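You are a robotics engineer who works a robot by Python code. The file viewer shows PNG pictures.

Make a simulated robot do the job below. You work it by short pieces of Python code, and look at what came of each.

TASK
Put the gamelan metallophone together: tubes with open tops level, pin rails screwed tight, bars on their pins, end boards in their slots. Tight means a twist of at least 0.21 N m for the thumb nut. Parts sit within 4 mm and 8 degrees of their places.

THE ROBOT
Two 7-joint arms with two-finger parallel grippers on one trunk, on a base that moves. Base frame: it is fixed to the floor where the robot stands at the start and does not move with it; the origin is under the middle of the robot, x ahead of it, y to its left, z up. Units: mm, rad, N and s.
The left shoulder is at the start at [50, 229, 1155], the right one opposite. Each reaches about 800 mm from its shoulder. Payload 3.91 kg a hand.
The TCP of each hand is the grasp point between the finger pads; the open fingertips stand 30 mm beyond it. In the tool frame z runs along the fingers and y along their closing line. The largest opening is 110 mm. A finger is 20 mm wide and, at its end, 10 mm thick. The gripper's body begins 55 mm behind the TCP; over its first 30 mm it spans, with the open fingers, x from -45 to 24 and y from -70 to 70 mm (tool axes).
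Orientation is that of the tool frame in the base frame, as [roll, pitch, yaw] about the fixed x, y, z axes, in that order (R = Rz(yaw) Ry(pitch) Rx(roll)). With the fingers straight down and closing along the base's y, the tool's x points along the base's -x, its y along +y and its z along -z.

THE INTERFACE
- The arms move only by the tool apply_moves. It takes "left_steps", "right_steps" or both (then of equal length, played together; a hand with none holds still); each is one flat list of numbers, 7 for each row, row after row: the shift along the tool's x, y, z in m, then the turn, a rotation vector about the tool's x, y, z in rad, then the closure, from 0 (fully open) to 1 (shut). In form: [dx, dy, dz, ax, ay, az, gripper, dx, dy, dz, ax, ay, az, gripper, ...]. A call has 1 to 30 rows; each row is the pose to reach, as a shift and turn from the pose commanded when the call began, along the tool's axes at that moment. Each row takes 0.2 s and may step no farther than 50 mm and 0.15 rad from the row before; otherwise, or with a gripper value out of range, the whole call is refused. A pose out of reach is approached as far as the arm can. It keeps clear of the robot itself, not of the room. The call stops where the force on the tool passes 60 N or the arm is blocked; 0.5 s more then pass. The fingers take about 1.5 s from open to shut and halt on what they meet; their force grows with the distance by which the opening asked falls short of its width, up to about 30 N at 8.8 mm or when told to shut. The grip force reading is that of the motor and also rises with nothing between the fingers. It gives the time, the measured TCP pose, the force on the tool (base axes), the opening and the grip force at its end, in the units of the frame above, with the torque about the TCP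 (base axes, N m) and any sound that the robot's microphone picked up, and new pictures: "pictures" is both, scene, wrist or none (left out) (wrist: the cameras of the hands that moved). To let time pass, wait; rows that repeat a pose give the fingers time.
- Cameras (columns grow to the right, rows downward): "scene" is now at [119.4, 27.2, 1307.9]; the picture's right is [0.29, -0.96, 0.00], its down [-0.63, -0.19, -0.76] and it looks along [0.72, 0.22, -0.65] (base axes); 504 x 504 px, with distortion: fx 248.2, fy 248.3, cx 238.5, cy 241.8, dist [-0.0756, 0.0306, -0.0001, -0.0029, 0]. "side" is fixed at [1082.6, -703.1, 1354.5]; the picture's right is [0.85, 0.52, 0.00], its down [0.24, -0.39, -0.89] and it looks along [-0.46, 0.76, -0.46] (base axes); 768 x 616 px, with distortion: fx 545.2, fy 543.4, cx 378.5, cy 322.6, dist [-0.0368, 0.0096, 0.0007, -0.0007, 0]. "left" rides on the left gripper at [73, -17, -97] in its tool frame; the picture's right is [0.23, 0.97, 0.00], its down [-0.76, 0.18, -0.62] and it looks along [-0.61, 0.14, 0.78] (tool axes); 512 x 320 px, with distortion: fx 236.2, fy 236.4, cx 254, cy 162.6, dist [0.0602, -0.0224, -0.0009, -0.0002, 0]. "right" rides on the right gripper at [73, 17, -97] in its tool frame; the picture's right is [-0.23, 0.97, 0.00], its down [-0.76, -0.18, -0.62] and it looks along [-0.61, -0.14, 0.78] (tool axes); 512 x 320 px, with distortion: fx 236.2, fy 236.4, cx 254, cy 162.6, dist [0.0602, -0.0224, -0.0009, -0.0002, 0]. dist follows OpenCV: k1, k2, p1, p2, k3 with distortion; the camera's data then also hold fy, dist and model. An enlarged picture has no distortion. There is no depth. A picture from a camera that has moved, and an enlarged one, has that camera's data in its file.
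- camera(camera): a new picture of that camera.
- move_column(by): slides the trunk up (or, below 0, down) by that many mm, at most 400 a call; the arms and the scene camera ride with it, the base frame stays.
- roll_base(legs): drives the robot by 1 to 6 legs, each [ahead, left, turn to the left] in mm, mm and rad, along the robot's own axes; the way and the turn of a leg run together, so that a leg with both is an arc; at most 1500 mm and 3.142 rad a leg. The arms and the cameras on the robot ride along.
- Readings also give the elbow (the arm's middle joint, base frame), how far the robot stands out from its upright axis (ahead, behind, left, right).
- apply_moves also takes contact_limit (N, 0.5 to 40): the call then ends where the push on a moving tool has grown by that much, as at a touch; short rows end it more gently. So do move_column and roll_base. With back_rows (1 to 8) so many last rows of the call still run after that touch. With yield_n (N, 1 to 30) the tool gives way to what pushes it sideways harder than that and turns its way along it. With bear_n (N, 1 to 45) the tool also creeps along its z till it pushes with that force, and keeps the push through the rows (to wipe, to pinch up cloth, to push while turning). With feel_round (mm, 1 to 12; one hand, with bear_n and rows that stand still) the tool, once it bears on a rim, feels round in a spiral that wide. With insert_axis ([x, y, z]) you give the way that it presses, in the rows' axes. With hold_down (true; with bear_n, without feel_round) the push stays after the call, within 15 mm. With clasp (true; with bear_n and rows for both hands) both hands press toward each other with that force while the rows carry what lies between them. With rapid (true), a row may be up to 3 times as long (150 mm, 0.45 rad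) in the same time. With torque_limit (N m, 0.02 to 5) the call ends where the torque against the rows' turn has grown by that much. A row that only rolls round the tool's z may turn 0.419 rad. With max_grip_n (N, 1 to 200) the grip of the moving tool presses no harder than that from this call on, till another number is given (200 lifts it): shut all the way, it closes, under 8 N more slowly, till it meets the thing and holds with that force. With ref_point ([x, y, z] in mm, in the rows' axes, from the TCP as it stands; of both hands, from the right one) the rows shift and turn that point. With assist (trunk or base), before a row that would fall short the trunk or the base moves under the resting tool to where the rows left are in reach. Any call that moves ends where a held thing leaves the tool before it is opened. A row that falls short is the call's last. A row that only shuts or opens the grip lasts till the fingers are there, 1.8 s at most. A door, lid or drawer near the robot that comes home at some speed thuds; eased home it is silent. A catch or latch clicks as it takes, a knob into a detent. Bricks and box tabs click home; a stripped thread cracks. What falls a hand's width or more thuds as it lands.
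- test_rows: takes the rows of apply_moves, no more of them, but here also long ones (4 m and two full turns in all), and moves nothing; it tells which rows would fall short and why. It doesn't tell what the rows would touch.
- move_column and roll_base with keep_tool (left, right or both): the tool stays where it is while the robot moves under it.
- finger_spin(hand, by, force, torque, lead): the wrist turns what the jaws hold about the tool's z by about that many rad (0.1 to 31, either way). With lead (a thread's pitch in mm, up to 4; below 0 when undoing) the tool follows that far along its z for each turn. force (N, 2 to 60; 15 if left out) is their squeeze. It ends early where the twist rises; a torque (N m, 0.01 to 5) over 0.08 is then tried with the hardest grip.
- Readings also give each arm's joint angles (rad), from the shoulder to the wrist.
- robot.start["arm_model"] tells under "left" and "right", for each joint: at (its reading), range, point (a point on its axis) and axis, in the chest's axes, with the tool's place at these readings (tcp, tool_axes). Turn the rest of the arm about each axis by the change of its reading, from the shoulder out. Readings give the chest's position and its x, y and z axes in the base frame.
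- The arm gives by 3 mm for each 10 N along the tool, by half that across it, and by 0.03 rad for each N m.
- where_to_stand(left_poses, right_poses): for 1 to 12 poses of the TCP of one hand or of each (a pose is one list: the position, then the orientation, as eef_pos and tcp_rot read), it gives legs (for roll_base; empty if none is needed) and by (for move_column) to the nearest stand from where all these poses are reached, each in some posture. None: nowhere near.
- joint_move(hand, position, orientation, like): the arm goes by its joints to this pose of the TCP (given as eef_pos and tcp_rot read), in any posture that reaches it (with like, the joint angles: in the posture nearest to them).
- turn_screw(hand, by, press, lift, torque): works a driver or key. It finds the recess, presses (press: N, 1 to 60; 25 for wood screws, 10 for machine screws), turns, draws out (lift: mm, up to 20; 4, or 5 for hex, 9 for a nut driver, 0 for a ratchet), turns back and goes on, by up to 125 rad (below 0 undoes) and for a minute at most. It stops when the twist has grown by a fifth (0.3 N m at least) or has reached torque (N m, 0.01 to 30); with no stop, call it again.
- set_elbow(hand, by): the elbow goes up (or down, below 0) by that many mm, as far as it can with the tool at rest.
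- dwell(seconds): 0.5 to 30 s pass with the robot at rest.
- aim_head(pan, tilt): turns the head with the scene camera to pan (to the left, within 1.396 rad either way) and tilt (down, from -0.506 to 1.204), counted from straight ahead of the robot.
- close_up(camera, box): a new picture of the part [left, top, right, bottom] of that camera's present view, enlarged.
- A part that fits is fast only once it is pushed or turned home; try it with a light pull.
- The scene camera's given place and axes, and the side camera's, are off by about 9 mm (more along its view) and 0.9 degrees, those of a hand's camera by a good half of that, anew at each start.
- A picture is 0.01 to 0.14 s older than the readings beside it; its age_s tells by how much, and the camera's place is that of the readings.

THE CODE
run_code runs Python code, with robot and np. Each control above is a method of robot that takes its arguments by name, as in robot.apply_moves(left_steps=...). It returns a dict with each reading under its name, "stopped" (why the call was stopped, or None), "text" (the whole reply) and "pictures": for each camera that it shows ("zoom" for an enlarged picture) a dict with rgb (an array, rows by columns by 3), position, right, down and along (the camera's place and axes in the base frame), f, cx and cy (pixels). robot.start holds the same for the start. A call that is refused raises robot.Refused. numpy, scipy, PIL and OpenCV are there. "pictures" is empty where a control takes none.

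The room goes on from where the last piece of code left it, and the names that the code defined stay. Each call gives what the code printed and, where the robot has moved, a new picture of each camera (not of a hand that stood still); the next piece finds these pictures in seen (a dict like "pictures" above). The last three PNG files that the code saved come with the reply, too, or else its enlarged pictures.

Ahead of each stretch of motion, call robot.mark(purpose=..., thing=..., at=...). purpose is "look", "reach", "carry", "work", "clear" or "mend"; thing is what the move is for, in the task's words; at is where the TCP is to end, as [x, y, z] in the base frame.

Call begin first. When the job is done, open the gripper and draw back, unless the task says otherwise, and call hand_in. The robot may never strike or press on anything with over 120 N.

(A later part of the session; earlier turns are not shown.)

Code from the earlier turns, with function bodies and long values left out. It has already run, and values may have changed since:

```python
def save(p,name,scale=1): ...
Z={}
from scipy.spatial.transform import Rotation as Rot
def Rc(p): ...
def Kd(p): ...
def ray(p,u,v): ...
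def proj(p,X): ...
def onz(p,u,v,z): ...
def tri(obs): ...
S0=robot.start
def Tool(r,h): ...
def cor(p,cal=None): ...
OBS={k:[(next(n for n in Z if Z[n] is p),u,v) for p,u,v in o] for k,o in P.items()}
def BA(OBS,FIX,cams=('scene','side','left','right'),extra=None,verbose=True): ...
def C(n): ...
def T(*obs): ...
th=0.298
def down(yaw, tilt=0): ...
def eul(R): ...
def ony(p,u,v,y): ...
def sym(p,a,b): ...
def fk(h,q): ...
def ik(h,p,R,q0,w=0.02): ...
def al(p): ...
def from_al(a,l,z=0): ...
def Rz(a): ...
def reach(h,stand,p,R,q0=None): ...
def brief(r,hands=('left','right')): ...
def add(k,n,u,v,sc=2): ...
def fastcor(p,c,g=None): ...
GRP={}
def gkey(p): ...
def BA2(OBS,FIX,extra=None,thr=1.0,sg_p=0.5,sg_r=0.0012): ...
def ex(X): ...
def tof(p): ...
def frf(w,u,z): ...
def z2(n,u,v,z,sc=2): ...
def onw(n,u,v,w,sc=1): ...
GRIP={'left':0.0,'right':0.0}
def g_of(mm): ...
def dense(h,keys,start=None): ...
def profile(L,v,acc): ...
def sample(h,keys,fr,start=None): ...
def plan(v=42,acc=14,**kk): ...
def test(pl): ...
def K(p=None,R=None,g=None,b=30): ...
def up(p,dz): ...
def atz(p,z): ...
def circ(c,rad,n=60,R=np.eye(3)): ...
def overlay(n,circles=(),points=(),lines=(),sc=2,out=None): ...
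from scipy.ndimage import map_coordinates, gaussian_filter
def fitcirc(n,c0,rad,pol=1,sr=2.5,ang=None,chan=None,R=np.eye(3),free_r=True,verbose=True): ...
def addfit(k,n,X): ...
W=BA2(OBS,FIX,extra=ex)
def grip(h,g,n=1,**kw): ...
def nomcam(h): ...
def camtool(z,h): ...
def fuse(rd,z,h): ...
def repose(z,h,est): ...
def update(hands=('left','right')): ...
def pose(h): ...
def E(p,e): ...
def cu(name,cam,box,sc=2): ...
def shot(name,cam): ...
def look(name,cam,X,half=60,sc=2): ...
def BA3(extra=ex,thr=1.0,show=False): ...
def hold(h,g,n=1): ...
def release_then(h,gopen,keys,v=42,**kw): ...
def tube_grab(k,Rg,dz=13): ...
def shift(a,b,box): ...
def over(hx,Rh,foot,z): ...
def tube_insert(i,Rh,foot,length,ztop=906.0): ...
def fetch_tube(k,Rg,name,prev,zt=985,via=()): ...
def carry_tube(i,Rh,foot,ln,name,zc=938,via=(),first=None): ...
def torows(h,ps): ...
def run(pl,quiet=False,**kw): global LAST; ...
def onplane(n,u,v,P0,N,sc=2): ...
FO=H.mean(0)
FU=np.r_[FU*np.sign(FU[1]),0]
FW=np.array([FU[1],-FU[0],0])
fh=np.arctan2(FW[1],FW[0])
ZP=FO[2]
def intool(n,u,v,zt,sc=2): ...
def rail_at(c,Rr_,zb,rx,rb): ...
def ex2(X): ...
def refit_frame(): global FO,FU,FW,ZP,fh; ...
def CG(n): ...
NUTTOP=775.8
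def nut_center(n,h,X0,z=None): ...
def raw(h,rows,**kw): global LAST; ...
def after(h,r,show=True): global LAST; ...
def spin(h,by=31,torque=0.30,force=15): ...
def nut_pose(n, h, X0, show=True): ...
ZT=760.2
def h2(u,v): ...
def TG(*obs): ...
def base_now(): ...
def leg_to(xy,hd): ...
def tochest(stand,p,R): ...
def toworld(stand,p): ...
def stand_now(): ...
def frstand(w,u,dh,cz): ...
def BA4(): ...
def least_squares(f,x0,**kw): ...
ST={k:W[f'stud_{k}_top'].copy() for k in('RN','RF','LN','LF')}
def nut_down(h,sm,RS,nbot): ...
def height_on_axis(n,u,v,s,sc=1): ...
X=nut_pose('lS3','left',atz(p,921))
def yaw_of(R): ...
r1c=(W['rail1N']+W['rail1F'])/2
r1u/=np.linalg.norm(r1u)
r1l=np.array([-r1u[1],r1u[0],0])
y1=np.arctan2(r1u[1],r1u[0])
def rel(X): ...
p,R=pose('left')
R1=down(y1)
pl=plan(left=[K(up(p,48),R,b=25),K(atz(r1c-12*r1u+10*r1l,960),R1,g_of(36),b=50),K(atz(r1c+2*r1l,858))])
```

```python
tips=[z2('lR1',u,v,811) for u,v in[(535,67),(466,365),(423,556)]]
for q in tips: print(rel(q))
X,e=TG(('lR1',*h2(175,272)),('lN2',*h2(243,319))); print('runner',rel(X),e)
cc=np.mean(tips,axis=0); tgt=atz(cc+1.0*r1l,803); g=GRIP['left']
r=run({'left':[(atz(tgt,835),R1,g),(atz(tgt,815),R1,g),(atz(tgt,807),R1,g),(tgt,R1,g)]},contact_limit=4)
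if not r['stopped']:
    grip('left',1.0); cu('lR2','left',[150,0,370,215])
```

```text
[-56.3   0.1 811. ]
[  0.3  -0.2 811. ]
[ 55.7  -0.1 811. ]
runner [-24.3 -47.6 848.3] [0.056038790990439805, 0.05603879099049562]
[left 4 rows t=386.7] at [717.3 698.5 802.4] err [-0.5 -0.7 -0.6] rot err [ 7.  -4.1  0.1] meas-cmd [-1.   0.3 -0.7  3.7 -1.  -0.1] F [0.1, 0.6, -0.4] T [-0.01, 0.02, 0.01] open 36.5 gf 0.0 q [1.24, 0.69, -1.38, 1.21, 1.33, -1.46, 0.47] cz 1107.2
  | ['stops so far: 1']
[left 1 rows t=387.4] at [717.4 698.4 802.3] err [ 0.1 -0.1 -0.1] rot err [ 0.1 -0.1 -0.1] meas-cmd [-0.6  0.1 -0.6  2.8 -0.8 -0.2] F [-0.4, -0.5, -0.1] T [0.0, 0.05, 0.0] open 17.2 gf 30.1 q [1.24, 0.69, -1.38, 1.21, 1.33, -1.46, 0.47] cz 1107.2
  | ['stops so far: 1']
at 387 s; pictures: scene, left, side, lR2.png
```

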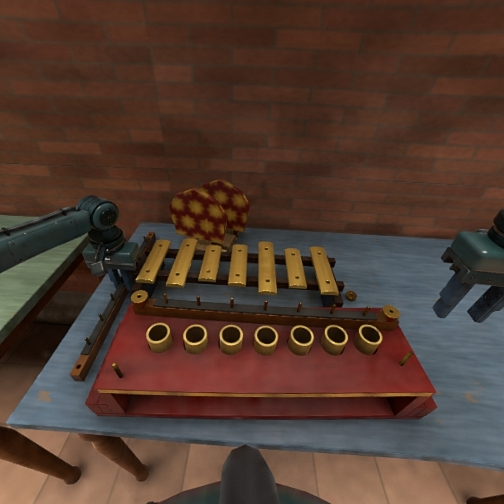

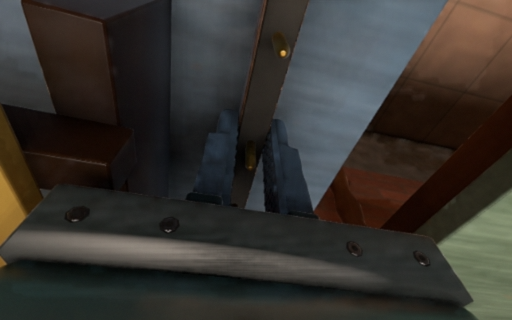

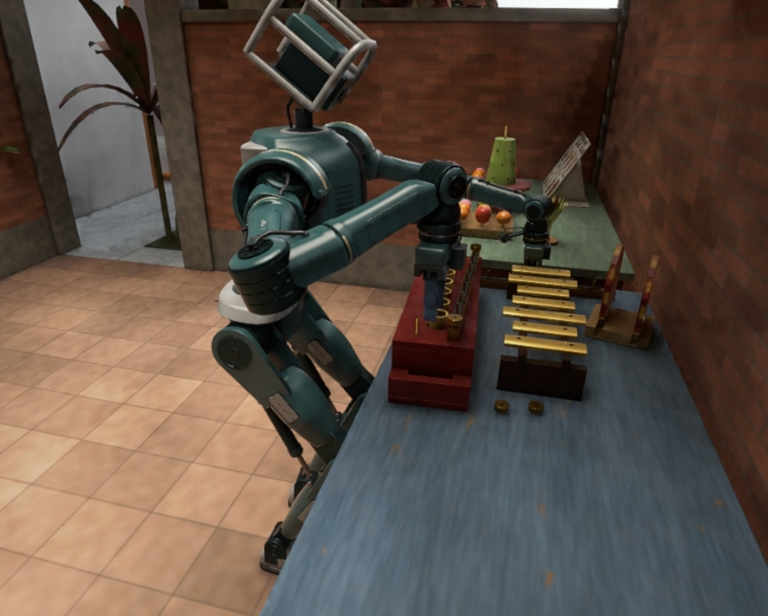

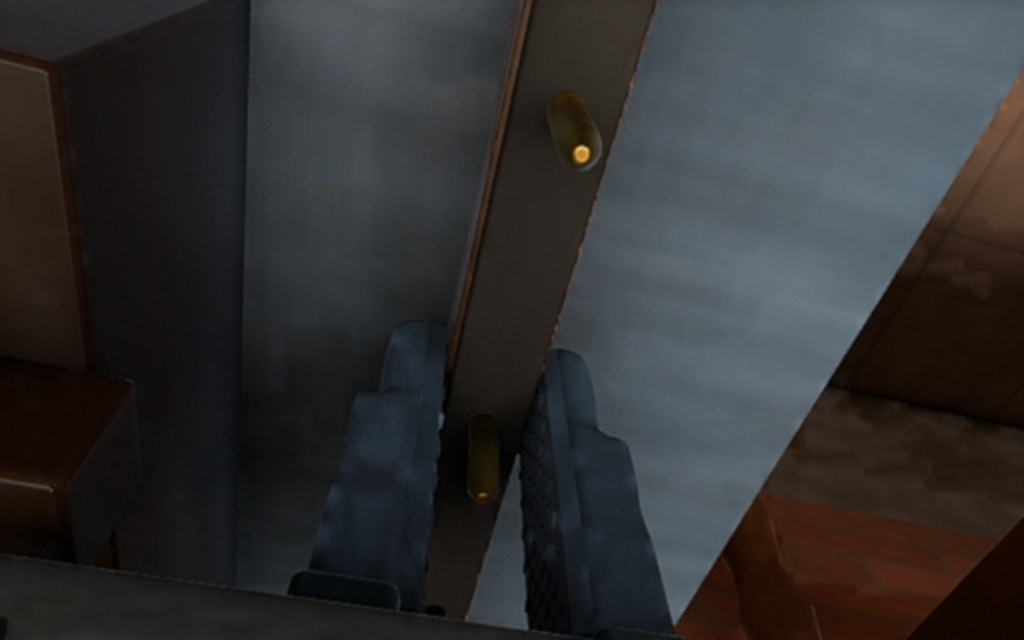

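```python
p,R=pose('left')
for zt in(p[2]-811,p[2]-810):
    a=intool('lR2',581,154,zt); b=intool('lR2',482,496,zt); print(a.round(2).tolist(),b.round(2).tolist(),np.linalg.norm(a-b))
a=intool('lR2',581,154,p[2]-810.6); railx=a[0]-56.0; railbot=p[2]-ZT; print(railx,railbot)
cN=(ST['RN']+ST['LN'])/2; d=ST['LN']-ST['RN']; yN=np.arctan2(d[1],d[0])-np.pi; RN_=down(yN)
nB=W['nutB']; pr_,Rr_=pose('right')
pl=plan(v=36,acc=9,left=[K(atz(p,950+railbot),R1,b=60),K([655,600,950+railbot],down(0.0),b=80),K(rail_at(cN,RN_,950,railx,railbot),RN_,b=20),K(rail_at(cN,RN_,923,railx,railbot))],
        right=[K(atz(nB-25*FU,975),down(fh+0.05),g_of(42),b=40),K(atz(nB-10*FU,905))])
bd=np.array([[937,y,0] for y in range(509,686,8)]+[[1020,y,0] for y in range(472,650,8)],float)
for (q,Rq,_),(q2,_,_) in zip(pl['left'],pl['right']):
    pts=q+np.outer(np.linspace(-227,227,40),Rq[:,0])+Rq[:,2]*railbot
    print(q.round(0),'boards',int(np.linalg.norm((pts[:,None]-bd[None])[:,:,:2],axis=2).min()),'right hand',int(np.linalg.norm((pts-q2)[:,:2],axis=1).min()),'ends',tof(pts[0]).round(0),tof(pts[-1]).round(0))
test(pl)
```

```text
[55.51, 0.3, -8.67] [0.06, 0.05, -8.67] 55.447943524718085
[55.28, 0.47, -7.67] [-0.77, 0.22, -7.67] 56.050351805365864
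-0.5829913300161138 42.12998956647061
[717. 698. 811.] boards 81 right hand 619 ends [436. 324. 770.] [-18. 339. 767.]
[717. 698. 828.] boards 81 right hand 618 ends [436. 324. 787.] [-18. 339. 785.]
[717. 698. 854.] boards 81 right hand 617 ends [436. 324. 813.] [-18. 339. 811.]
[717. 698. 888.] boards 81 right hand 616 ends [436. 324. 847.] [-18. 339. 845.]
[717. 698. 923.] boards 81 right hand 615 ends [436. 324. 881.] [-18. 339. 880.]
[716. 696. 957.] boards 79 right hand 612 ends [433. 322. 915.] [-20. 337. 914.]
[706. 681. 983.] boards 60 right hand 603 ends [419. 303. 941.] [-34. 334. 941.]
[690. 656. 992.] boards 25 right hand 584 ends [393. 262. 950.] [-55. 339. 950.]
[673. 626. 992.] boards 37 right hand 548 ends [362. 220. 950.] [-77. 337. 950.]
[659. 594. 992.] boards 50 right hand 502 ends [332. 177. 950.] [-95. 330. 950.]
[651. 571. 992.] boards 59 right hand 452 ends [308. 136. 950.] [-101.  333.  950.]
[644. 547. 992.] boards 70 right hand 399 ends [282.  95. 950.] [-105.  333.  950.]
[638. 521. 992.] boards 99 right hand 345 ends [254.  53. 950.] [-106.  331.  950.]
[633. 494. 992.] boards 142 right hand 293 ends [224.  12. 950.] [-105.  325.  950.]
[627. 468. 992.] boards 190 right hand 246 ends [192. -27. 950.] [-102.  318.  950.]
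[621. 441. 992.] boards 238 right hand 207 ends [159. -65. 950.] [-98. 310. 950.]
[615. 414. 992.] boards 283 right hand 181 ends [ 124. -100.  950.] [-93. 299. 950.]
[610. 388. 992.] boards 323 right hand 171 ends [  88. -133.  950.] [-86. 286. 950.]
[604. 361. 992.] boards 355 right hand 176 ends [  52. -165.  950.] [-78. 271. 950.]
[598. 334. 992.] boards 380 right hand 195 ends [  14. -193.  950.] [-70. 253. 950.]
[594. 313. 992.] boards 394 right hand 217 ends [ -16. -214.  950.] [-62. 238. 950.]
[592. 302. 985.] boards 399 right hand 232 ends [ -33. -225.  943.] [-57. 229. 943.]
[591. 300. 972.] boards 400 right hand 233 ends [ -34. -226.  930.] [-58. 227. 930.]
[591. 300. 965.] boards 400 right hand 233 ends [ -34. -226.  923.] [-58. 227. 923.]
every row is in reach
at 387 s; pictures: scene, side
```

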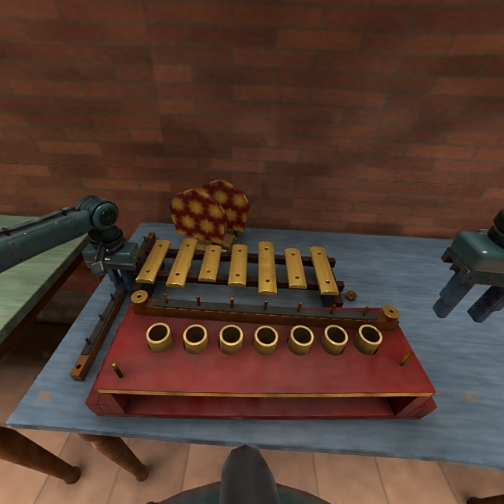

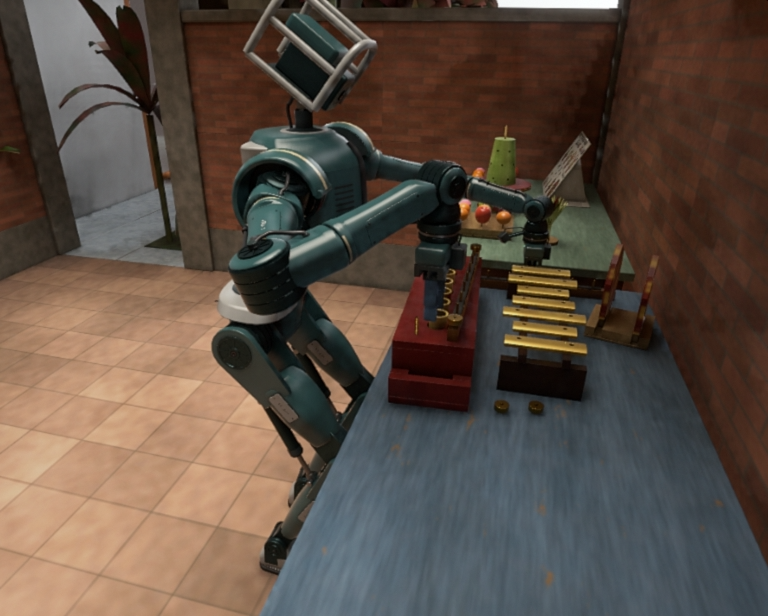

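```python
pl=plan(v=36,acc=9,left=[K(atz(p,950+railbot),R1,b=55),K([632,620,950+railbot],down(0.2),b=70),K(rail_at(cN,RN_,950,railx,railbot),RN_,b=20),K(rail_at(cN,RN_,923,railx,railbot))],
        right=[K(atz(nB-25*FU,975),down(fh+0.05),g_of(42),b=40),K(atz(nB-10*FU,905))])
mb=[];mh=[]
for (q,Rq,_),(q2,_,_) in zip(pl['left'],pl['right']):
    pts=q+np.outer(np.linspace(-227,227,40),Rq[:,0])+Rq[:,2]*railbot; mb.append(np.linalg.norm((pts[:,None]-bd[None])[:,:,:2],axis=2).min()); mh.append(np.linalg.norm((pts-q2)[:,:2],axis=1).min())
print(len(pl['left']),min(mb),min(mh)); assert min(mb)>45 and min(mh)>160
test(pl)
robot.mark(purpose='carry',thing='front pin rail',at=rail_at(cN,RN_,ZP,railx,railbot).tolist())
run(pl)
look('sQL','scene',atz(ST['LN'],915),half=40); look('sQR','scene',atz(ST['RN'],915),half=40); cu('sQs','side',[385,225,485,350],1)
```

```text
25 53.62612221950062 174.839000638622
every row is in reach
[left 25 rows t=392.9] at [591.5 300.2 964.8] err [ 0.4 -0.1 -0.3] rot err [ 1.9 -1.7  3.5] meas-cmd [ 0.4 -0.1 -0.3  1.9 -1.7  3.5] F [0.8, -0.7, -1.2] T [-0.02, -0.01, -0.03] open 17.2 gf 29.9 q [1.61, 0.12, -1.44, 1.94, 1.66, -1.69, 0.31] cz 1103.2
[right 25 rows t=392.9] at [906.1 141.2 905.9] err [-1.7 -0.9  0.9] rot err [-0.3  0.3 -2.3] meas-cmd [-1.7 -0.9  0.9 -0.3  0.3 -2.3] F [-0.2, 0.8, -0.5] T [0.0, 0.0, 0.02] open 41.2 gf 0.1 q [1.38, 0.79, -1.28, 1.35, -1.74, 1.69, -2.66] cz 1103.2
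  | ['stops so far: 1']
at 393 s; pictures: scene, right, left, side, sQL.png, sQR.png, sQs.png
```

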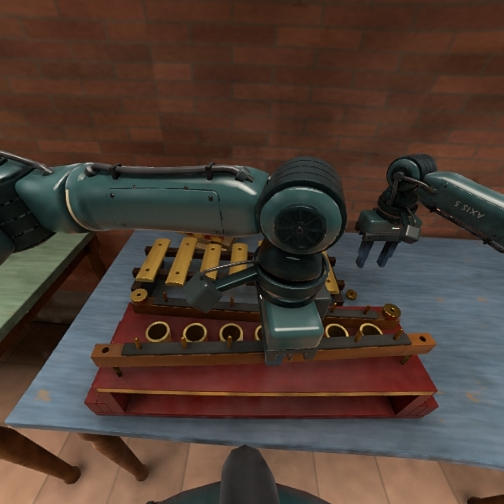

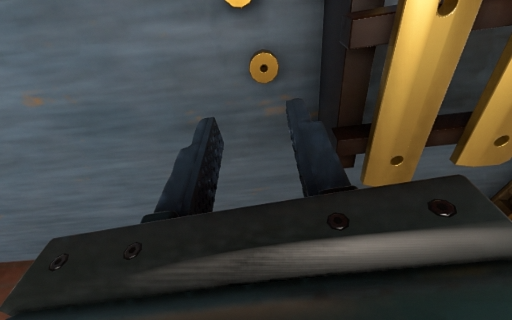

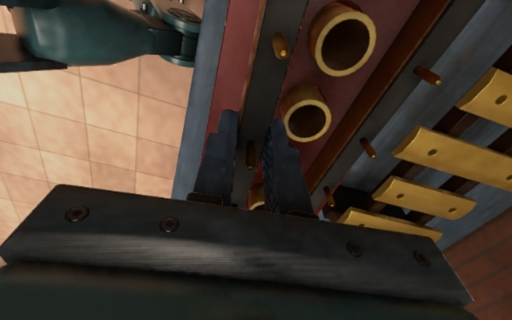

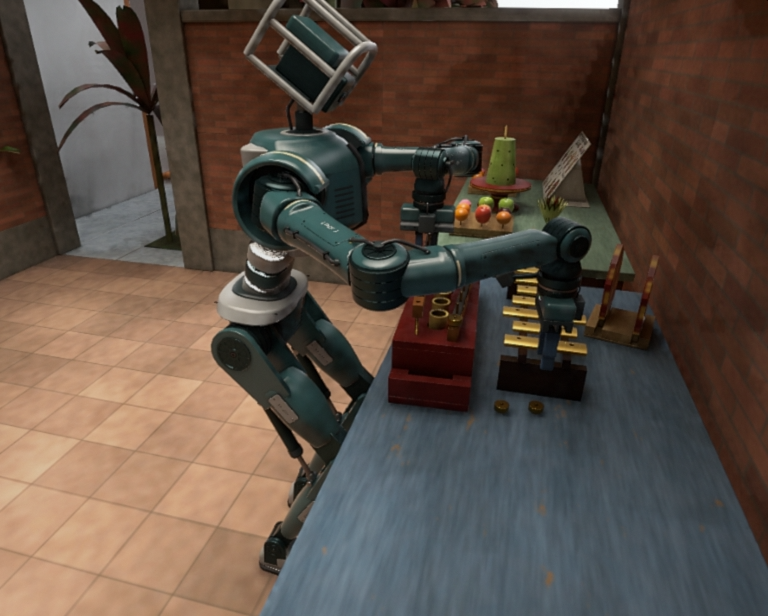

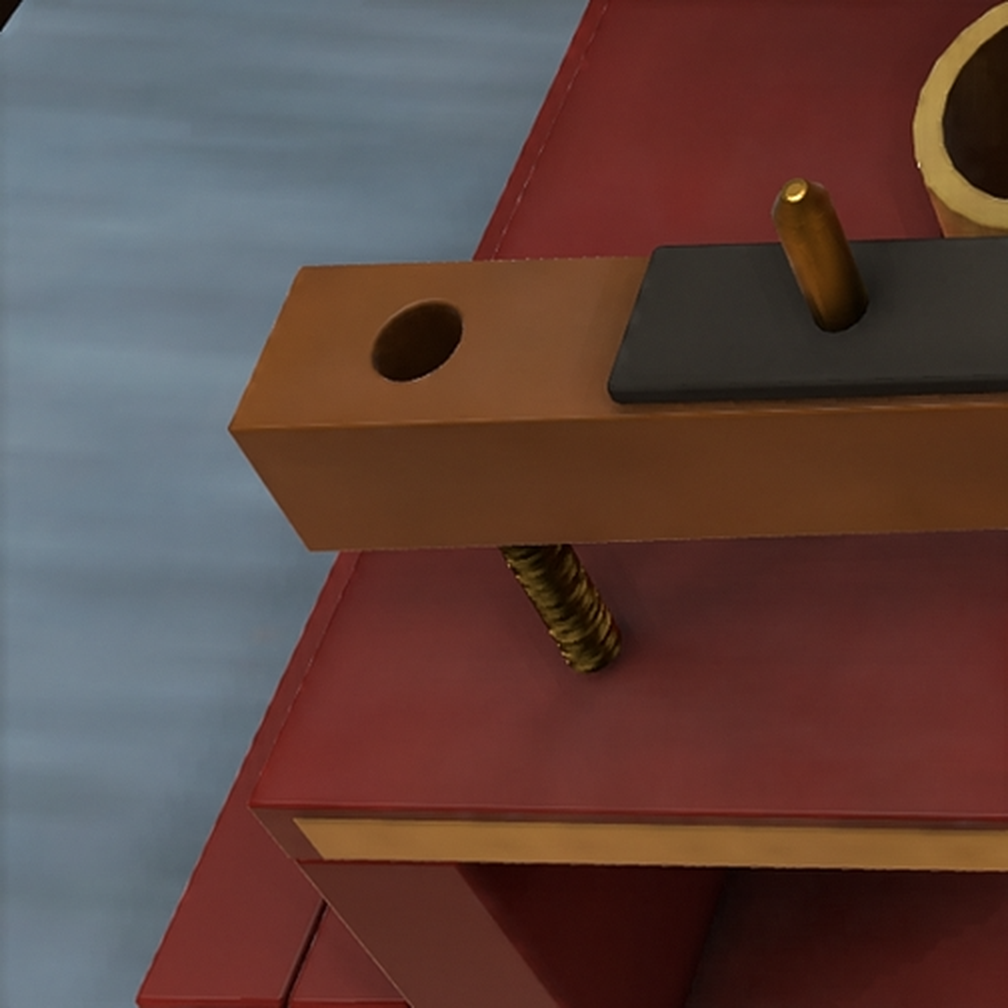

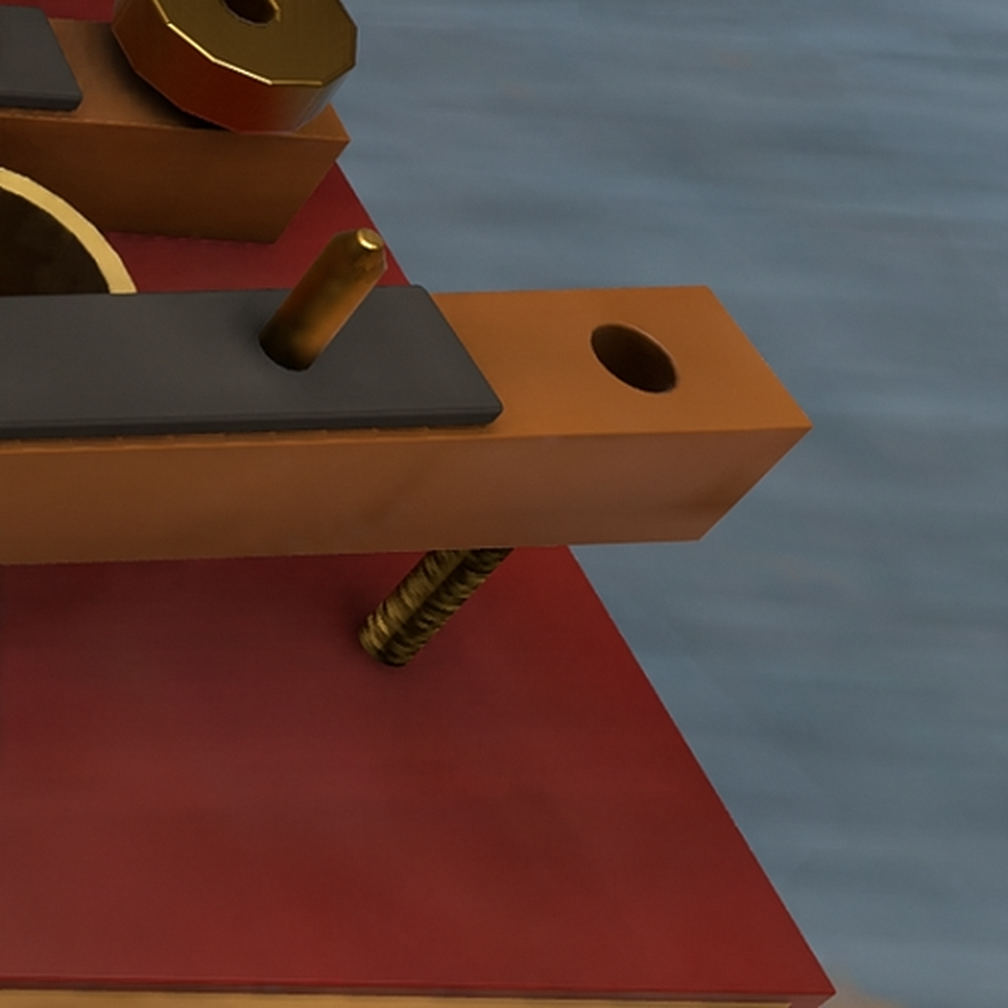

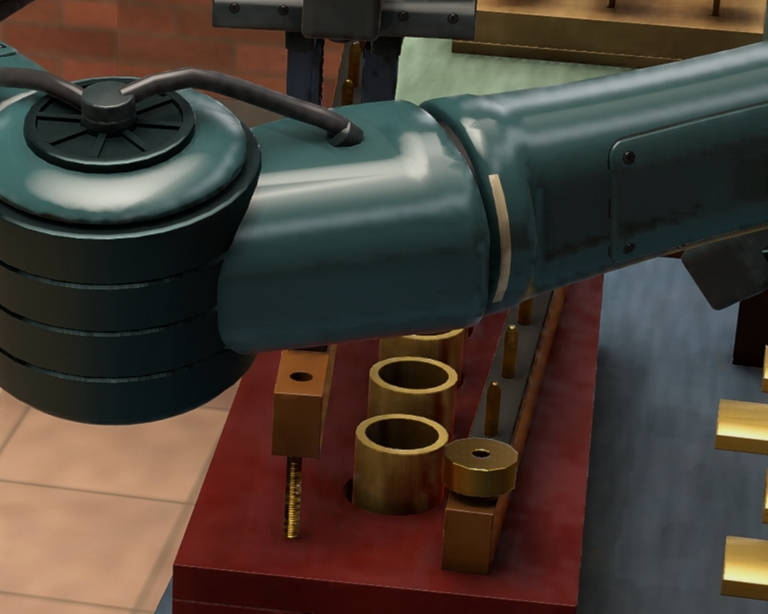

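```python
OBS.pop('heldR'); W.pop('heldR')
for k,n,u,v,sc in [('stud_LN_base','sQL',594,650,2),('topLN','sQL',250,804,2),('stud_RN_base','sQR',386,642,2),('topRN','sQR',834,993,2),('heldR','sQR',634,358,2),('heldR','sQs',302,377,1),('stud_RN_base','sQs',292,535,1),('topRN','sQs',174,565,1)]: add(k,n,u,v,sc)
for k in('k1n','k2n','k7n','k6n'):
    look('sQ'+k,'scene',W[k],half=20,sc=0)
    if k in('k1n','k2n'): addfit(k,'sQ'+k,fitcirc('sQ'+k,W[k],4.4,pol=1,sr=2.5))
for k in('k4n','k5n','k6n','k6f'):
    look('lQ'+k,'left',W[k],half=25,sc=0); X=fitcirc('lQ'+k,W[k],4.4,pol=1,sr=2.5); print(k,tof(X)-tof(W[k])); addfit(k,'lQ'+k,X)
BA4(); ST={k:W[f'stud_{k}_top'].copy() for k in('RN','RF','LN','LF')}
p,R=pose('left'); G=GRP[gkey(Z['lQk5n'])]; print(G.round(4))
pr_=[p+R@[railx+s_*212.2,0.1,railbot-25.1] for s_ in(1,-1)]; print('from hand',[tof(q).round(2).tolist() for q in pr_])
print('held R',tof(W['heldR']).round(2).tolist(),'studs',tof(ST['LN']).round(2).tolist(),tof(ST['RN']).round(2).tolist())
o,d=ray(CG('sQL'),*h2(417,341))
for z in(946,947,948,949): q=o+d*(z-o[2])/d[2]; print(tof(q).round(2).tolist(),np.linalg.norm(q-W['heldR']).round(2))
cu('lQ1','left',[290,20,470,220])
```

```text
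fit sQk1n: [719.4, 607.71, 860.75] d=[-0.04, 0.03] r=4.48 inl=72/72
  fit sQk2n: [736.11, 541.78, 860.86] d=[-0.24, -0.06] r=4.50 inl=72/72
  fit lQk4n: [782.85, 418.6, 860.69] d=[-0.76, 0.04] r=4.60 inl=69/72
k4n [-0.7  0.3  0. ]
  fit lQk5n: [790.88, 352.02, 860.62] d=[-0.55, 0.34] r=4.54 inl=70/72
k5n [-0.4  0.5  0. ]
  fit lQk6n: [824.64, 293.42, 860.65] d=[-0.41, 0.43] r=4.51 inl=68/72
k6n [-0.2  0.5  0. ]
  fit lQk6f: [900.94, 316.94, 860.71] d=[-0.77, 0.48] r=4.47 inl=70/72
k6f [-0.6  0.7  0. ]
rms 0.27 tool [1.  1.  1.5 1.6 0.5 0.6 0.6 0.5 0.4 1.1]
   stud_RF_base h3 [0.9 0.9]
   stud_LN_top h1 [ 1.2 -0.3]
   stud_LN_base s1 [0.5 1.3]
   stud_LF_base s1 [1.  0.6]
   tubeG h9 [ 0.2 -1.2]
scene [-5.01, 5.24, 15.84] [0.46, 0.67, -1.26]
side [-5.11, -2.93, -2.54] [0.3, 0.25, -0.46]
left [2.26, -0.0, -4.96] [-0.61, -0.06, 0.37]
right [0.3, 2.52, 2.2] [-0.35, 0.09, 0.13]
[-0.  -0.1  0.  -0.   0.  -0. ]
from hand [[-57.55, 211.65, 948.03], [-33.45, -212.06, 947.56]]
held R [-33.51, -212.05, 946.1] studs [-57.33, 212.07, 915.14] [-34.62, -212.16, 915.15]
[-55.48, 213.28, 946.0] 425.9
[-56.02, 212.74, 947.0] 425.38
[-56.55, 212.19, 948.0] 424.87
[-57.08, 211.65, 949.0] 424.36
at 393 s; pictures: lQ1.png
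```

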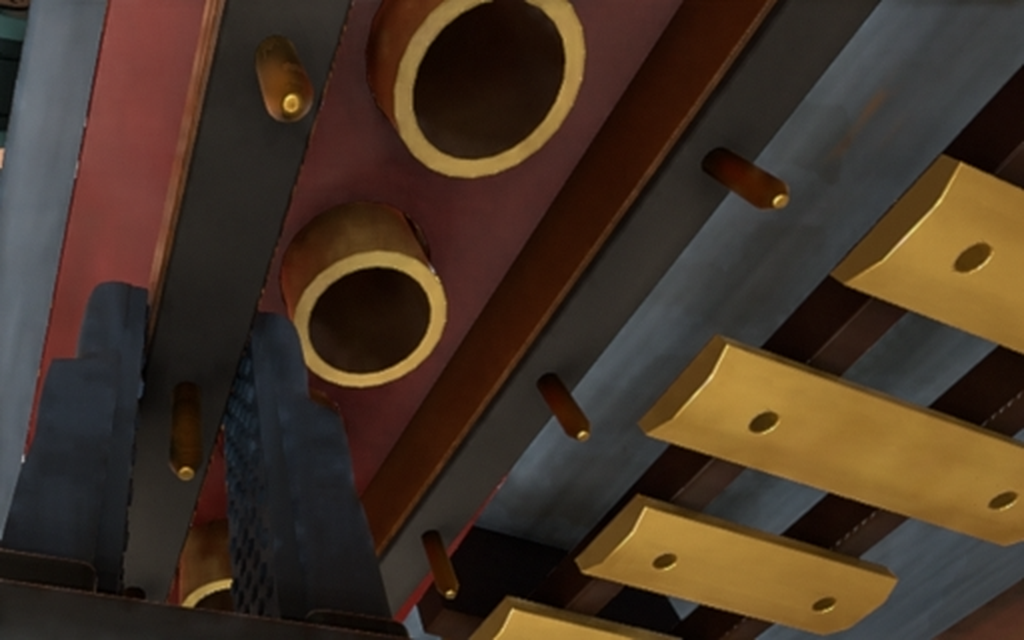

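```python
p,R=pose('left'); g=GRIP['left']
pt=p+0.2*FU-0.55*FW; Rt=Rz(-0.0022)@Rot.from_rotvec(-0.003*FW).as_matrix()@R
r=run({'left':[(atz(pt,z+railbot),Rt,g) for z in(920,918,916,914,912,910,908)]},contact_limit=3)
look('sQL2','scene',atz(ST['LN'],915),half=35,sc=1); look('sQR2','scene',atz(ST['RN'],915),half=35,sc=1); cu('sQs2','side',[395,295,445,345],1)
```

```text
[left 7 rows t=394.6] at [591.9 300.2 950.9] err [1.  0.  0.7] rot err [2.8 1.5 2.8] meas-cmd [ 1.3 -0.   0.5  4.3  0.2  5.4] F [-0.5, -0.1, -1.8] T [-0.01, -0.01, -0.01] open 17.2 gf 30.2 q [1.59, 0.13, -1.46, 1.95, 1.63, -1.67, 0.31] cz 1103.2
  | ['stops so far: 1']
at 395 s; pictures: scene, left, side, sQL2.png, sQR2.png, sQs2.png
```

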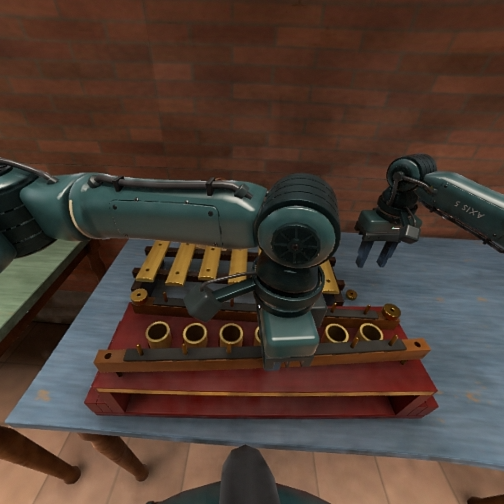

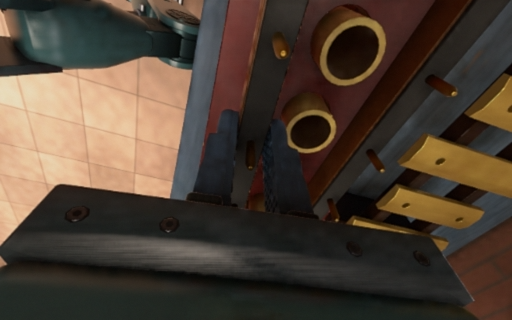

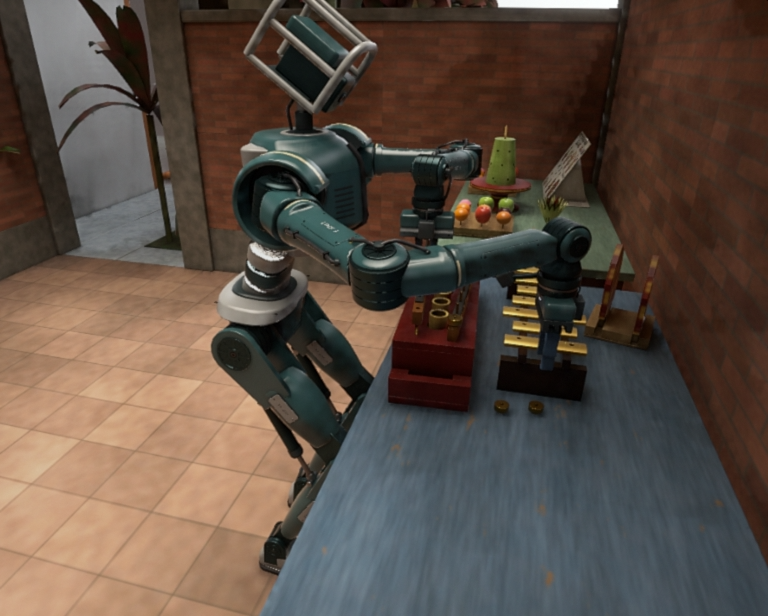

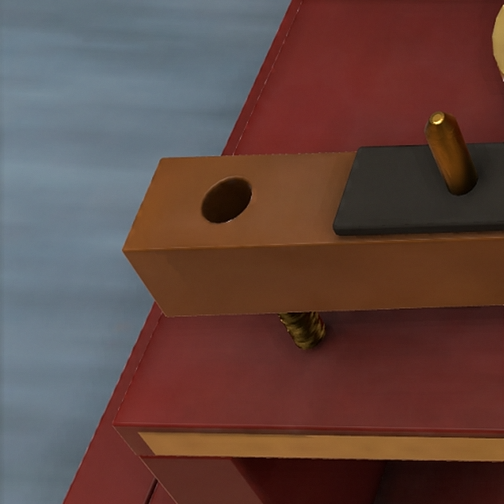

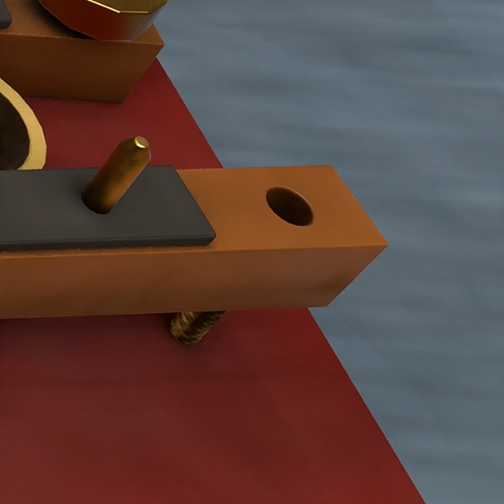

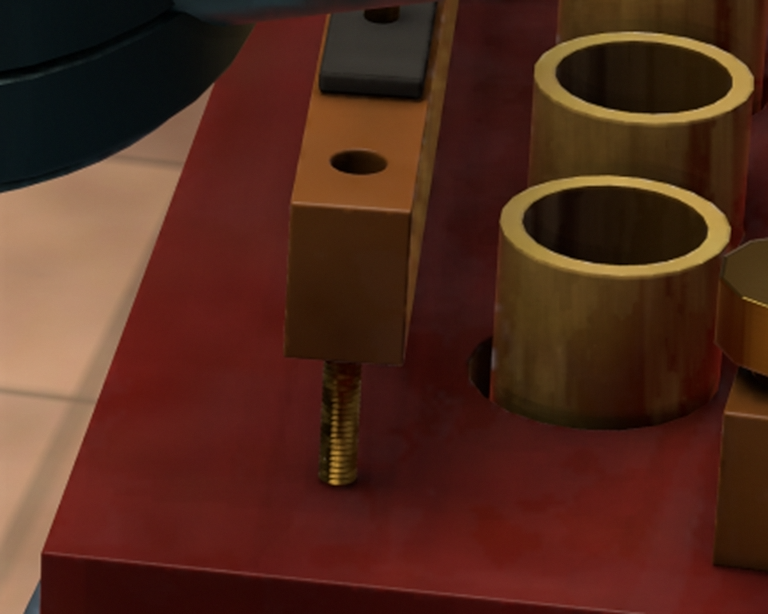

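```python
p,R=pose('left'); pt=p-0.6*FW; Rt=Rz(-0.0025)@R
r=run({'left':[(atz(pt,z+railbot),Rt,g) for z in(902,895,888,884,882,880.5,879,877.5,876,874.5)]},contact_limit=4); print('bottom z',pose('left')[0][2]-railbot)
look('sQL2','scene',atz(ST['LN'],905),half=35,sc=1); look('sQR2','scene',atz(ST['RN'],905),half=35,sc=1); cu('sQs2','side',[395,300,445,350],1)
```

```text
[left 10 rows t=397.0] at [590.5 300.1 921.6] err [-0.9  0.1  5. ] rot err [-7.  -2.1 -7.4] meas-cmd [ 0.3  0.1  0.  -2.9 -1.9 -2.3] F [0.3, -1.4, -0.6] T [0.04, -0.03, -0.03] open 17.2 gf 30.3 q [1.54, 0.14, -1.51, 1.96, 1.56, -1.63, 0.3] cz 1103.1
  | ['stops so far: 1', "stopped in row 8 (left hand): the force on the tool changed by as much as was asked; the commanded pose now lies on the row's line, as far along as the tool got"]
bottom z 879.5060056635175
at 397 s; pictures: scene, left, side, sQL2.png, sQR2.png, sQs2.png
```

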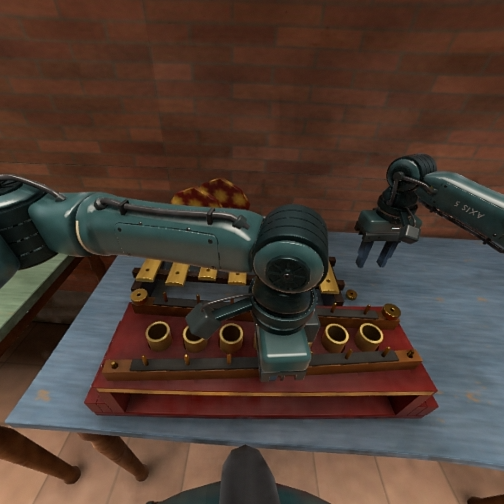

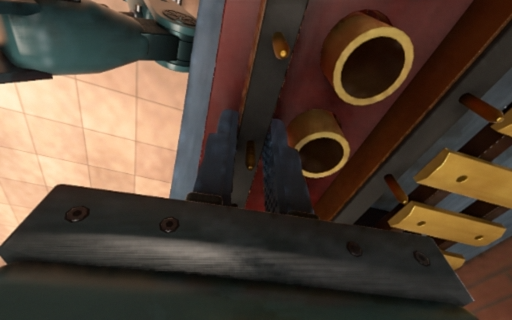

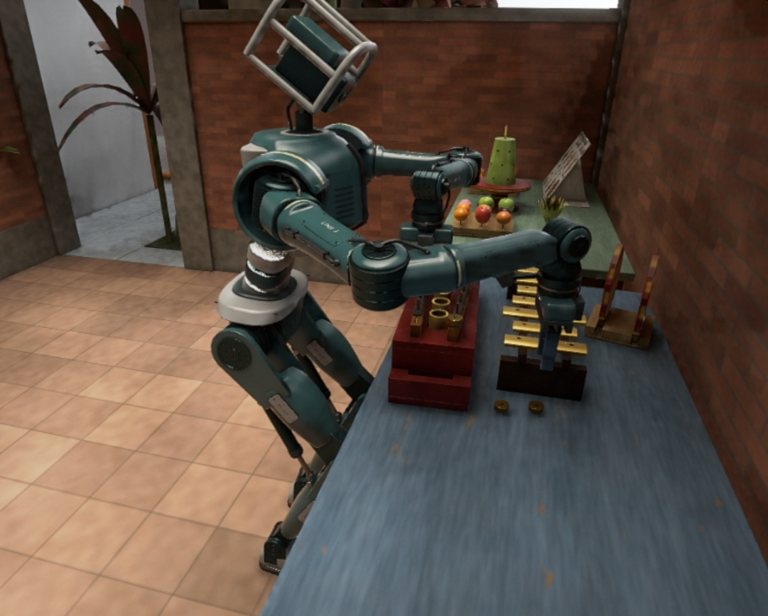

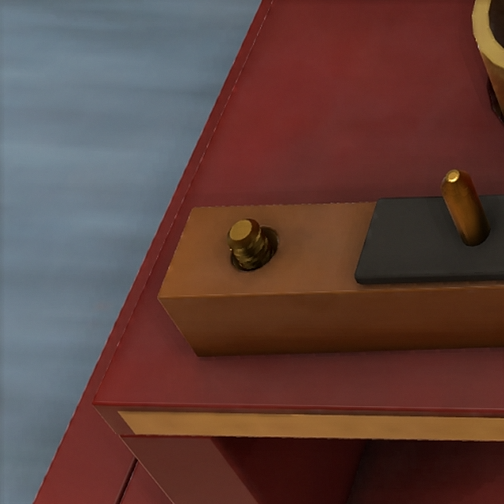

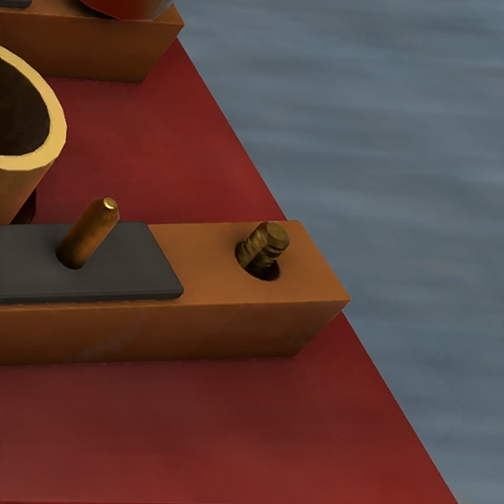

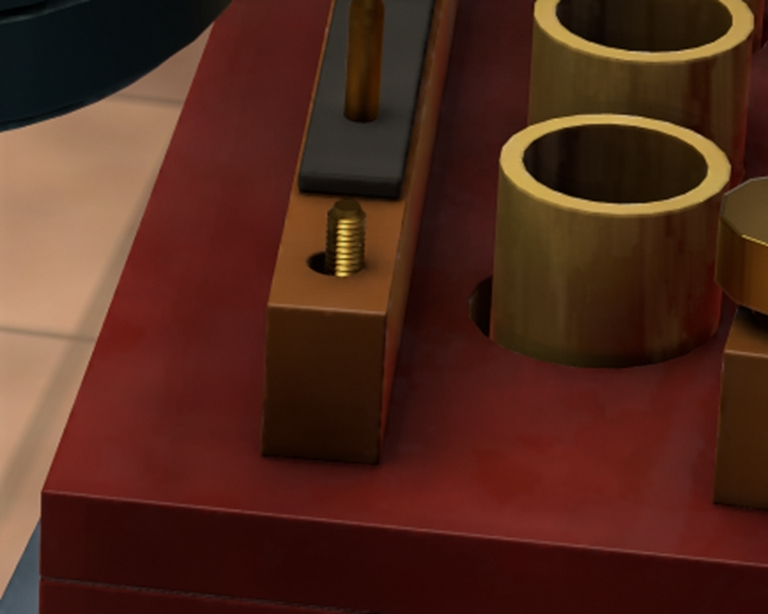

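```python
pz,Rz_=Z['lN4']['tcp']
def toolpt(n,uv,pz,Rz_,ax,val):
    o,d=ray(CG(n),*uv); N=Rz_[:,ax]; X=o+d*((pz+N*val-o)@N)/(d@N); return (Rz_.T@(X-pz)).round(1).tolist()
for uv in[(273,45),(532,68),(503,176),(509,145)]: print('housing',toolpt('sN3',uv,pz,Rz_,0,-24))
pz,Rz_=Tool(S0,'left')
for uv in[(115,95),(160,55),(197,105),(152,141),(178,130),(205,108)]: print('camera',toolpt('s5',uv,pz,Rz_,1,-32))
for uv in[(245,450),(253,524),(243,335),(232,300)]: print('finger',toolpt('s5',uv,pz,Rz_,0,10))
# rack from earlier pictures
print('runner R ends',[tof(z2('h11',u,v,848.3)) for u,v in[(967,302),(978,338),(930,122),(935,155)]])
print('rack end R',[tof(z2('h11',u,v,834)) for u,v in[(910,458),(969,460)]],tof(T(('h11',*h2(969,460)),('s2',186,415))),tof(T(('r3',*h2(446,192)),('s2',252,425))))
```

```text
housing [-24.0, -54.9, -100.1]
housing [-24.0, 57.2, -109.9]
housing [-24.0, 57.2, -56.6]
housing [-24.0, 56.3, -71.9]
camera [90.1, -32.0, -115.2]
camera [68.4, -32.0, -131.0]
camera [52.2, -32.0, -114.5]
camera [73.6, -32.0, -99.9]
camera [61.3, -32.0, -104.9]
camera [48.6, -32.0, -113.7]
finger [10.0, -66.8, 1.3]
finger [10.0, -62.9, 30.1]
finger [10.0, -66.1, -40.8]
finger [10.0, -72.4, -54.4]
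runner R ends [array([ 173.7, -193.7,  848.3]), array([ 159.6, -193.9,  848.3]), array([ 254.7, -199.7,  848.3]), array([ 238.4, -197.8,  848.3])]
rack end R [array([ 124.2, -165.3,  834. ]), array([ 123.8, -184.7,  834. ])] [ 124.4 -184.   835.9] [ 165. -199.  846.]
at 397 s; pictures: none, as the robot has not moved
```

```python
def boxpts(x,y,z,step=5):
    g=[np.linspace(a,b,max(2,int(abs(b-a)/step)+1)) for a,b in(x,y,z)]; P_=np.array(np.meshgrid(*g,indexing='ij')).reshape(3,-1).T
    m=np.zeros(len(P_),bool)
    for j in range(3): m|=(P_[:,j]==g[j][0])|(P_[:,j]==g[j][-1])
    return P_[m]
def gripper_pts(h,op):
    s=1 if h=='right' else -1; hw=op/2
    parts=dict(body=boxpts((-24,24),(-58,58),(-108,-55)),bump=boxpts((-45,-24),(-16,16),(-96,-60)),cam=boxpts((50,97),(17*s-19,17*s+19),(-133,-94)),wrist=boxpts((-36,36),(-36,36),(-230,-108),9),
      fing=np.vstack([boxpts((-10,10),(k*hw,k*(hw+10)),(1,30),4) for k in(1,-1)]+[boxpts((-11,11),(k*hw,k*(hw+14)),(-42,1),4) for k in(1,-1)]+[boxpts((-13,13),(k*hw,k*(hw+18)),(-55,-42),4) for k in(1,-1)]))
    return parts
def BX(w,u,z,yaw=None,org=None): return dict(o=FO*[1,1,0] if org is None else org,R=Rz(fh if yaw is None else yaw),lo=np.array([w[0],u[0],z[0]],float),hi=np.array([w[1],u[1],z[1]],float))
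def boxdist(P_,b):
    q=(P_-b['o'])@b['R']; return np.linalg.norm(np.maximum(np.maximum(b['lo']-q,q-b['hi']),0),axis=1).min()
ENV=dict(frame=BX((-75,75),(-245,245),(760,879.5)),slots=BX((-75,75),(-280,280),(760,819.5)),railF=BX((24,68),(-227,227),(879,905)),nutRF=BX((21,49),(-226,-198),(904,922)),
    runN=BX((159,175),(-195,-100),(834,848.5)),runF=BX((238,256),(-200,-100),(834,848.5)),rackR=BX((123,290),(-190,-164),(760,836)))
def barbox(i):
    n_,f_=W[f'k{i}n'],W[f'k{i}f']; d=f_-n_; L=np.linalg.norm(d)/2*1.56; return BX((-L,L),(-19,19),(848,861),np.arctan2(d[1],d[0]),(n_+f_)/2*[1,1,0])
ENV['k7']=barbox(7)
def clear(h,p,R,op,env=None):
    out=[]
    for nm,P_ in gripper_pts(h,op).items():
        Pw=p+P_@R.T
        for k,b in (env or ENV).items(): out.append((round(boxdist(Pw,b),1),nm,k))
    return sorted(out)[:2]
for nm in('nutB','nutA'):
    for dy in(0.4,0.25,0.1,-0.1,-0.3,-0.5,-0.8,-1.2): print(nm,dy,clear('right',atz(W[nm],796.5),down(fh+dy),42))
def nut_flats(n,X):
    im=np.asarray(Z[n]['rgb']).astype(float); im=gaussian_filter(im[...,0]-im[...,2]*0.8,0.7); a=np.linspace(0,2*np.pi,240,endpoint=False); s=np.linspace(11.5,15.5,41); rr=[]
    cdir=np.arctan2(*(C(n)['position']-X)[1::-1]); keep=np.cos(a-cdir)<0.1
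    for x in a[keep]:
        q=proj(C(n),X+np.outer(s,[np.cos(x),np.sin(x),0])); v=map_coordinates(im,[q[:,1],q[:,0]],order=1); gq=np.maximum(-np.gradient(v),0)**2; rr.append((s*gq).sum()/gq.sum())
    a=a[keep]; A=np.c_[np.ones_like(a),np.cos(a),np.sin(a),np.cos(2*a),np.sin(2*a),np.cos(12*a),np.sin(12*a)]; c=np.linalg.lstsq(A,np.array(rr),rcond=None)[0]
    return np.arctan2(c[6],c[5])/12+np.pi/12, np.hypot(c[5],c[6])
print('check on first nut',nut_flats('rNC',z2('rNC',519,322,NUTTOP)))
X=nut_pose('rNB0','right',nB); print(X-nB,nut_flats('rNB0',X))
```

```text
nutB 0.4 [(np.float64(3.0), 'body', 'runN'), (np.float64(10.4), 'body', 'k7')]
nutB 0.25 [(np.float64(3.0), 'body', 'runN'), (np.float64(10.5), 'body', 'k7')]
nutB 0.1 [(np.float64(3.0), 'body', 'runN'), (np.float64(12.1), 'body', 'k7')]
nutB -0.1 [(np.float64(4.5), 'body', 'runN'), (np.float64(11.6), 'body', 'runF')]
nutB -0.3 [(np.float64(3.1), 'body', 'runF'), (np.float64(10.9), 'body', 'k7')]
nutB -0.5 [(np.float64(3.9), 'body', 'runF'), (np.float64(10.3), 'body', 'k7')]
nutB -0.8 [(np.float64(5.3), 'body', 'runF'), (np.float64(14.2), 'body', 'k7')]
nutB -1.2 [(np.float64(4.4), 'body', 'runF'), (np.float64(20.4), 'body', 'rackR')]
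nutA 0.4 [(np.float64(11.0), 'cam', 'frame'), (np.float64(15.0), 'body', 'frame')]
nutA 0.25 [(np.float64(9.7), 'cam', 'railF'), (np.float64(11.0), 'cam', 'frame')]
nutA 0.1 [(np.float64(0.7), 'cam', 'railF'), (np.float64(3.5), 'cam', 'nutRF')]
nutA -0.1 [(np.float64(0.0), 'cam', 'nutRF'), (np.float64(0.0), 'cam', 'railF')]
nutA -0.3 [(np.float64(0.0), 'cam', 'nutRF'), (np.float64(0.0), 'cam', 'railF')]
nutA -0.5 [(np.float64(0.0), 'cam', 'nutRF'), (np.float64(0.0), 'cam', 'railF')]
nutA -0.8 [(np.float64(0.0), 'cam', 'railF'), (np.float64(5.3), 'body', 'runN')]
nutA -1.2 [(np.float64(8.9), 'body', 'frame'), (np.float64(19.5), 'body', 'runN')]
check on first nut (np.float64(0.006577095457456328), np.float64(0.18990974127440444))
  fit rNB0: [903.46, 150.72, 775.78] d=[-0.01, -0.01] r=3.85 inl=65/72
[-0.9 -0.7  0. ] (np.float64(0.027031476073432203), np.float64(0.19864371176825693))
at 397 s; pictures: rNB0.png
```

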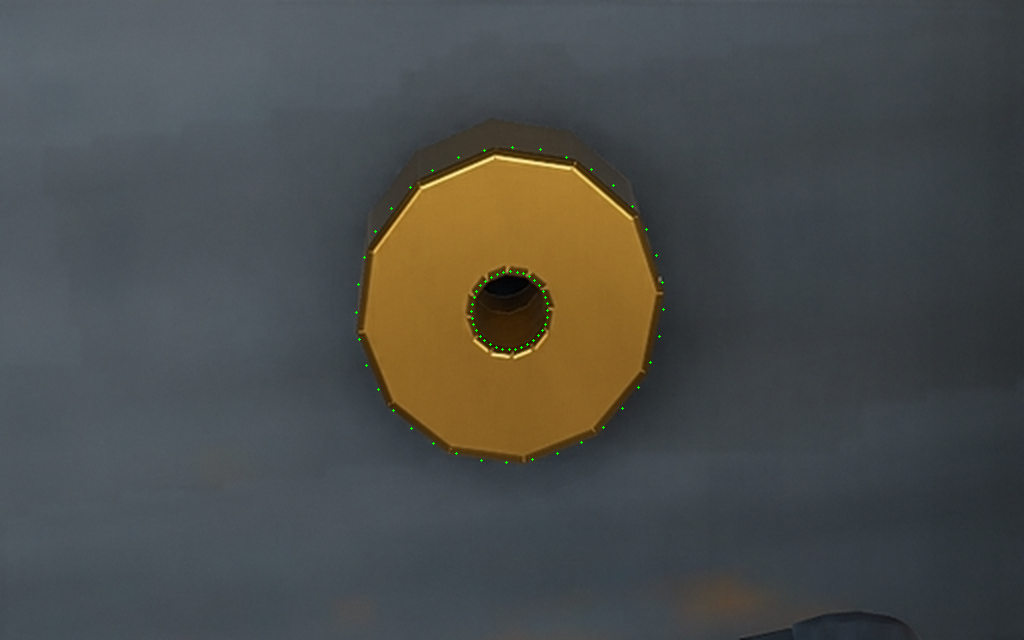

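```python
Rg=down(0.027-2*np.pi/6); print(clear('right',atz(X,797),Rg,42))
p,R=pose('left'); robot.mark(purpose='clear',thing='front pin rail',at=up(p,70).tolist()); grip('left',g_of(27),quiet=True)
robot.mark(purpose='reach',thing='thumb nut',at=atz(X,797).tolist())
k1c=(W['k1n']+W['k1f'])/2
pl=plan(left=[K(atz(p,1000),R,b=45),K(atz(k1c+20*FU,1000),down(th),g_of(52))],right=[K(atz(X-4*FU,885),Rg,b=15),K(atz(X,832))]); test(pl); run(pl)
def nut_grab(h,X0,Rg,name):
    X=nut_pose(name,h,X0,show=False); print('nut at',X); assert np.linalg.norm(X-X0)<3
    g=GRIP[h]; r=run({h:[(atz(X,815),Rg,g),(atz(X,802),Rg,g),(atz(X,797),Rg,g)]},contact_limit=4); assert not r['stopped']
    grip(h,1.0); p,R=pose(h); X=nut_pose(name+'g',h,atz(p,NUTTOP)); ntop=R.T@(X-p); print('in tool',ntop.round(2).tolist())
    return ntop,ntop+R.T@np.array([0,0,ZT-NUTTOP])
ntop,nbot=nut_grab('right',X,Rg,'rNB')
```

```text
[(np.float64(12.4), 'body', 'runF'), (np.float64(27.2), 'body', 'rackR')]
  | ['stops so far: 1']
every row is in reach
[left 16 rows t=401.2] at [756.5 641.1 999.6] err [-0.1  0.9 -0.4] rot err [-2.4 -1.   5.2] meas-cmd [-0.1  0.9 -0.4 -2.4 -1.   5.2] F [-0.5, 0.1, 0.1] T [0.01, -0.01, -0.01] open 51.5 gf 0.0 q [1.66, 0.54, -1.43, 1.15, 1.56, -1.77, 0.56] cz 1105.0
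[right 16 rows t=401.2] at [904.4 150.3 830.7] err [ 1.  -0.4 -1.3] rot err [1.2 1.9 3.2] meas-cmd [-0.2 -0.9 -0.6  1.1  2.   1.4] F [-0.6, -0.2, 0.0] T [0.03, -0.01, 0.01] open 41.2 gf 0.1 q [1.22, 0.75, -1.26, 1.31, -1.83, 1.57, -1.25] cz 1105.0
  | ['stops so far: 1']
nut at [903.5 150.7 775.8]
[right 3 rows t=403.0] at [903.5 151.9 798. ] err [-0.   1.2  1. ] rot err [1.7 1.6 2.6] meas-cmd [-0.2  0.5  0.5  2.6  3.1  3.6] F [0.1, 0.1, 0.7] T [0.01, -0.01, 0.04] open 41.2 gf 0.1 q [1.17, 0.73, -1.28, 1.28, -1.86, 1.5, -1.26] cz 1105.0
  | ['stops so far: 1']
[right 1 rows t=403.7] at [903.4 151.4 797.5] err [-0.1 -0.5 -0.5] rot err [-0.9 -1.5 -8.2] meas-cmd [-0.3 -0.2 -0.1  1.   0.8 -5.5] F [0.0, -0.6, 0.2] T [-0.02, 0.04, -0.02] open 27.0 gf 30.3 q [1.17, 0.73, -1.28, 1.28, -1.86, 1.5, -1.25] cz 1105.0
  | ['stops so far: 1']
  fit rNBg: [903.27, 151.39, 775.8] d=[0.01, -0.01] r=3.87 inl=69/72
in tool [0.08, -0.1, 21.69]
at 404 s; pictures: scene, right, left, side, rNBg.png
```

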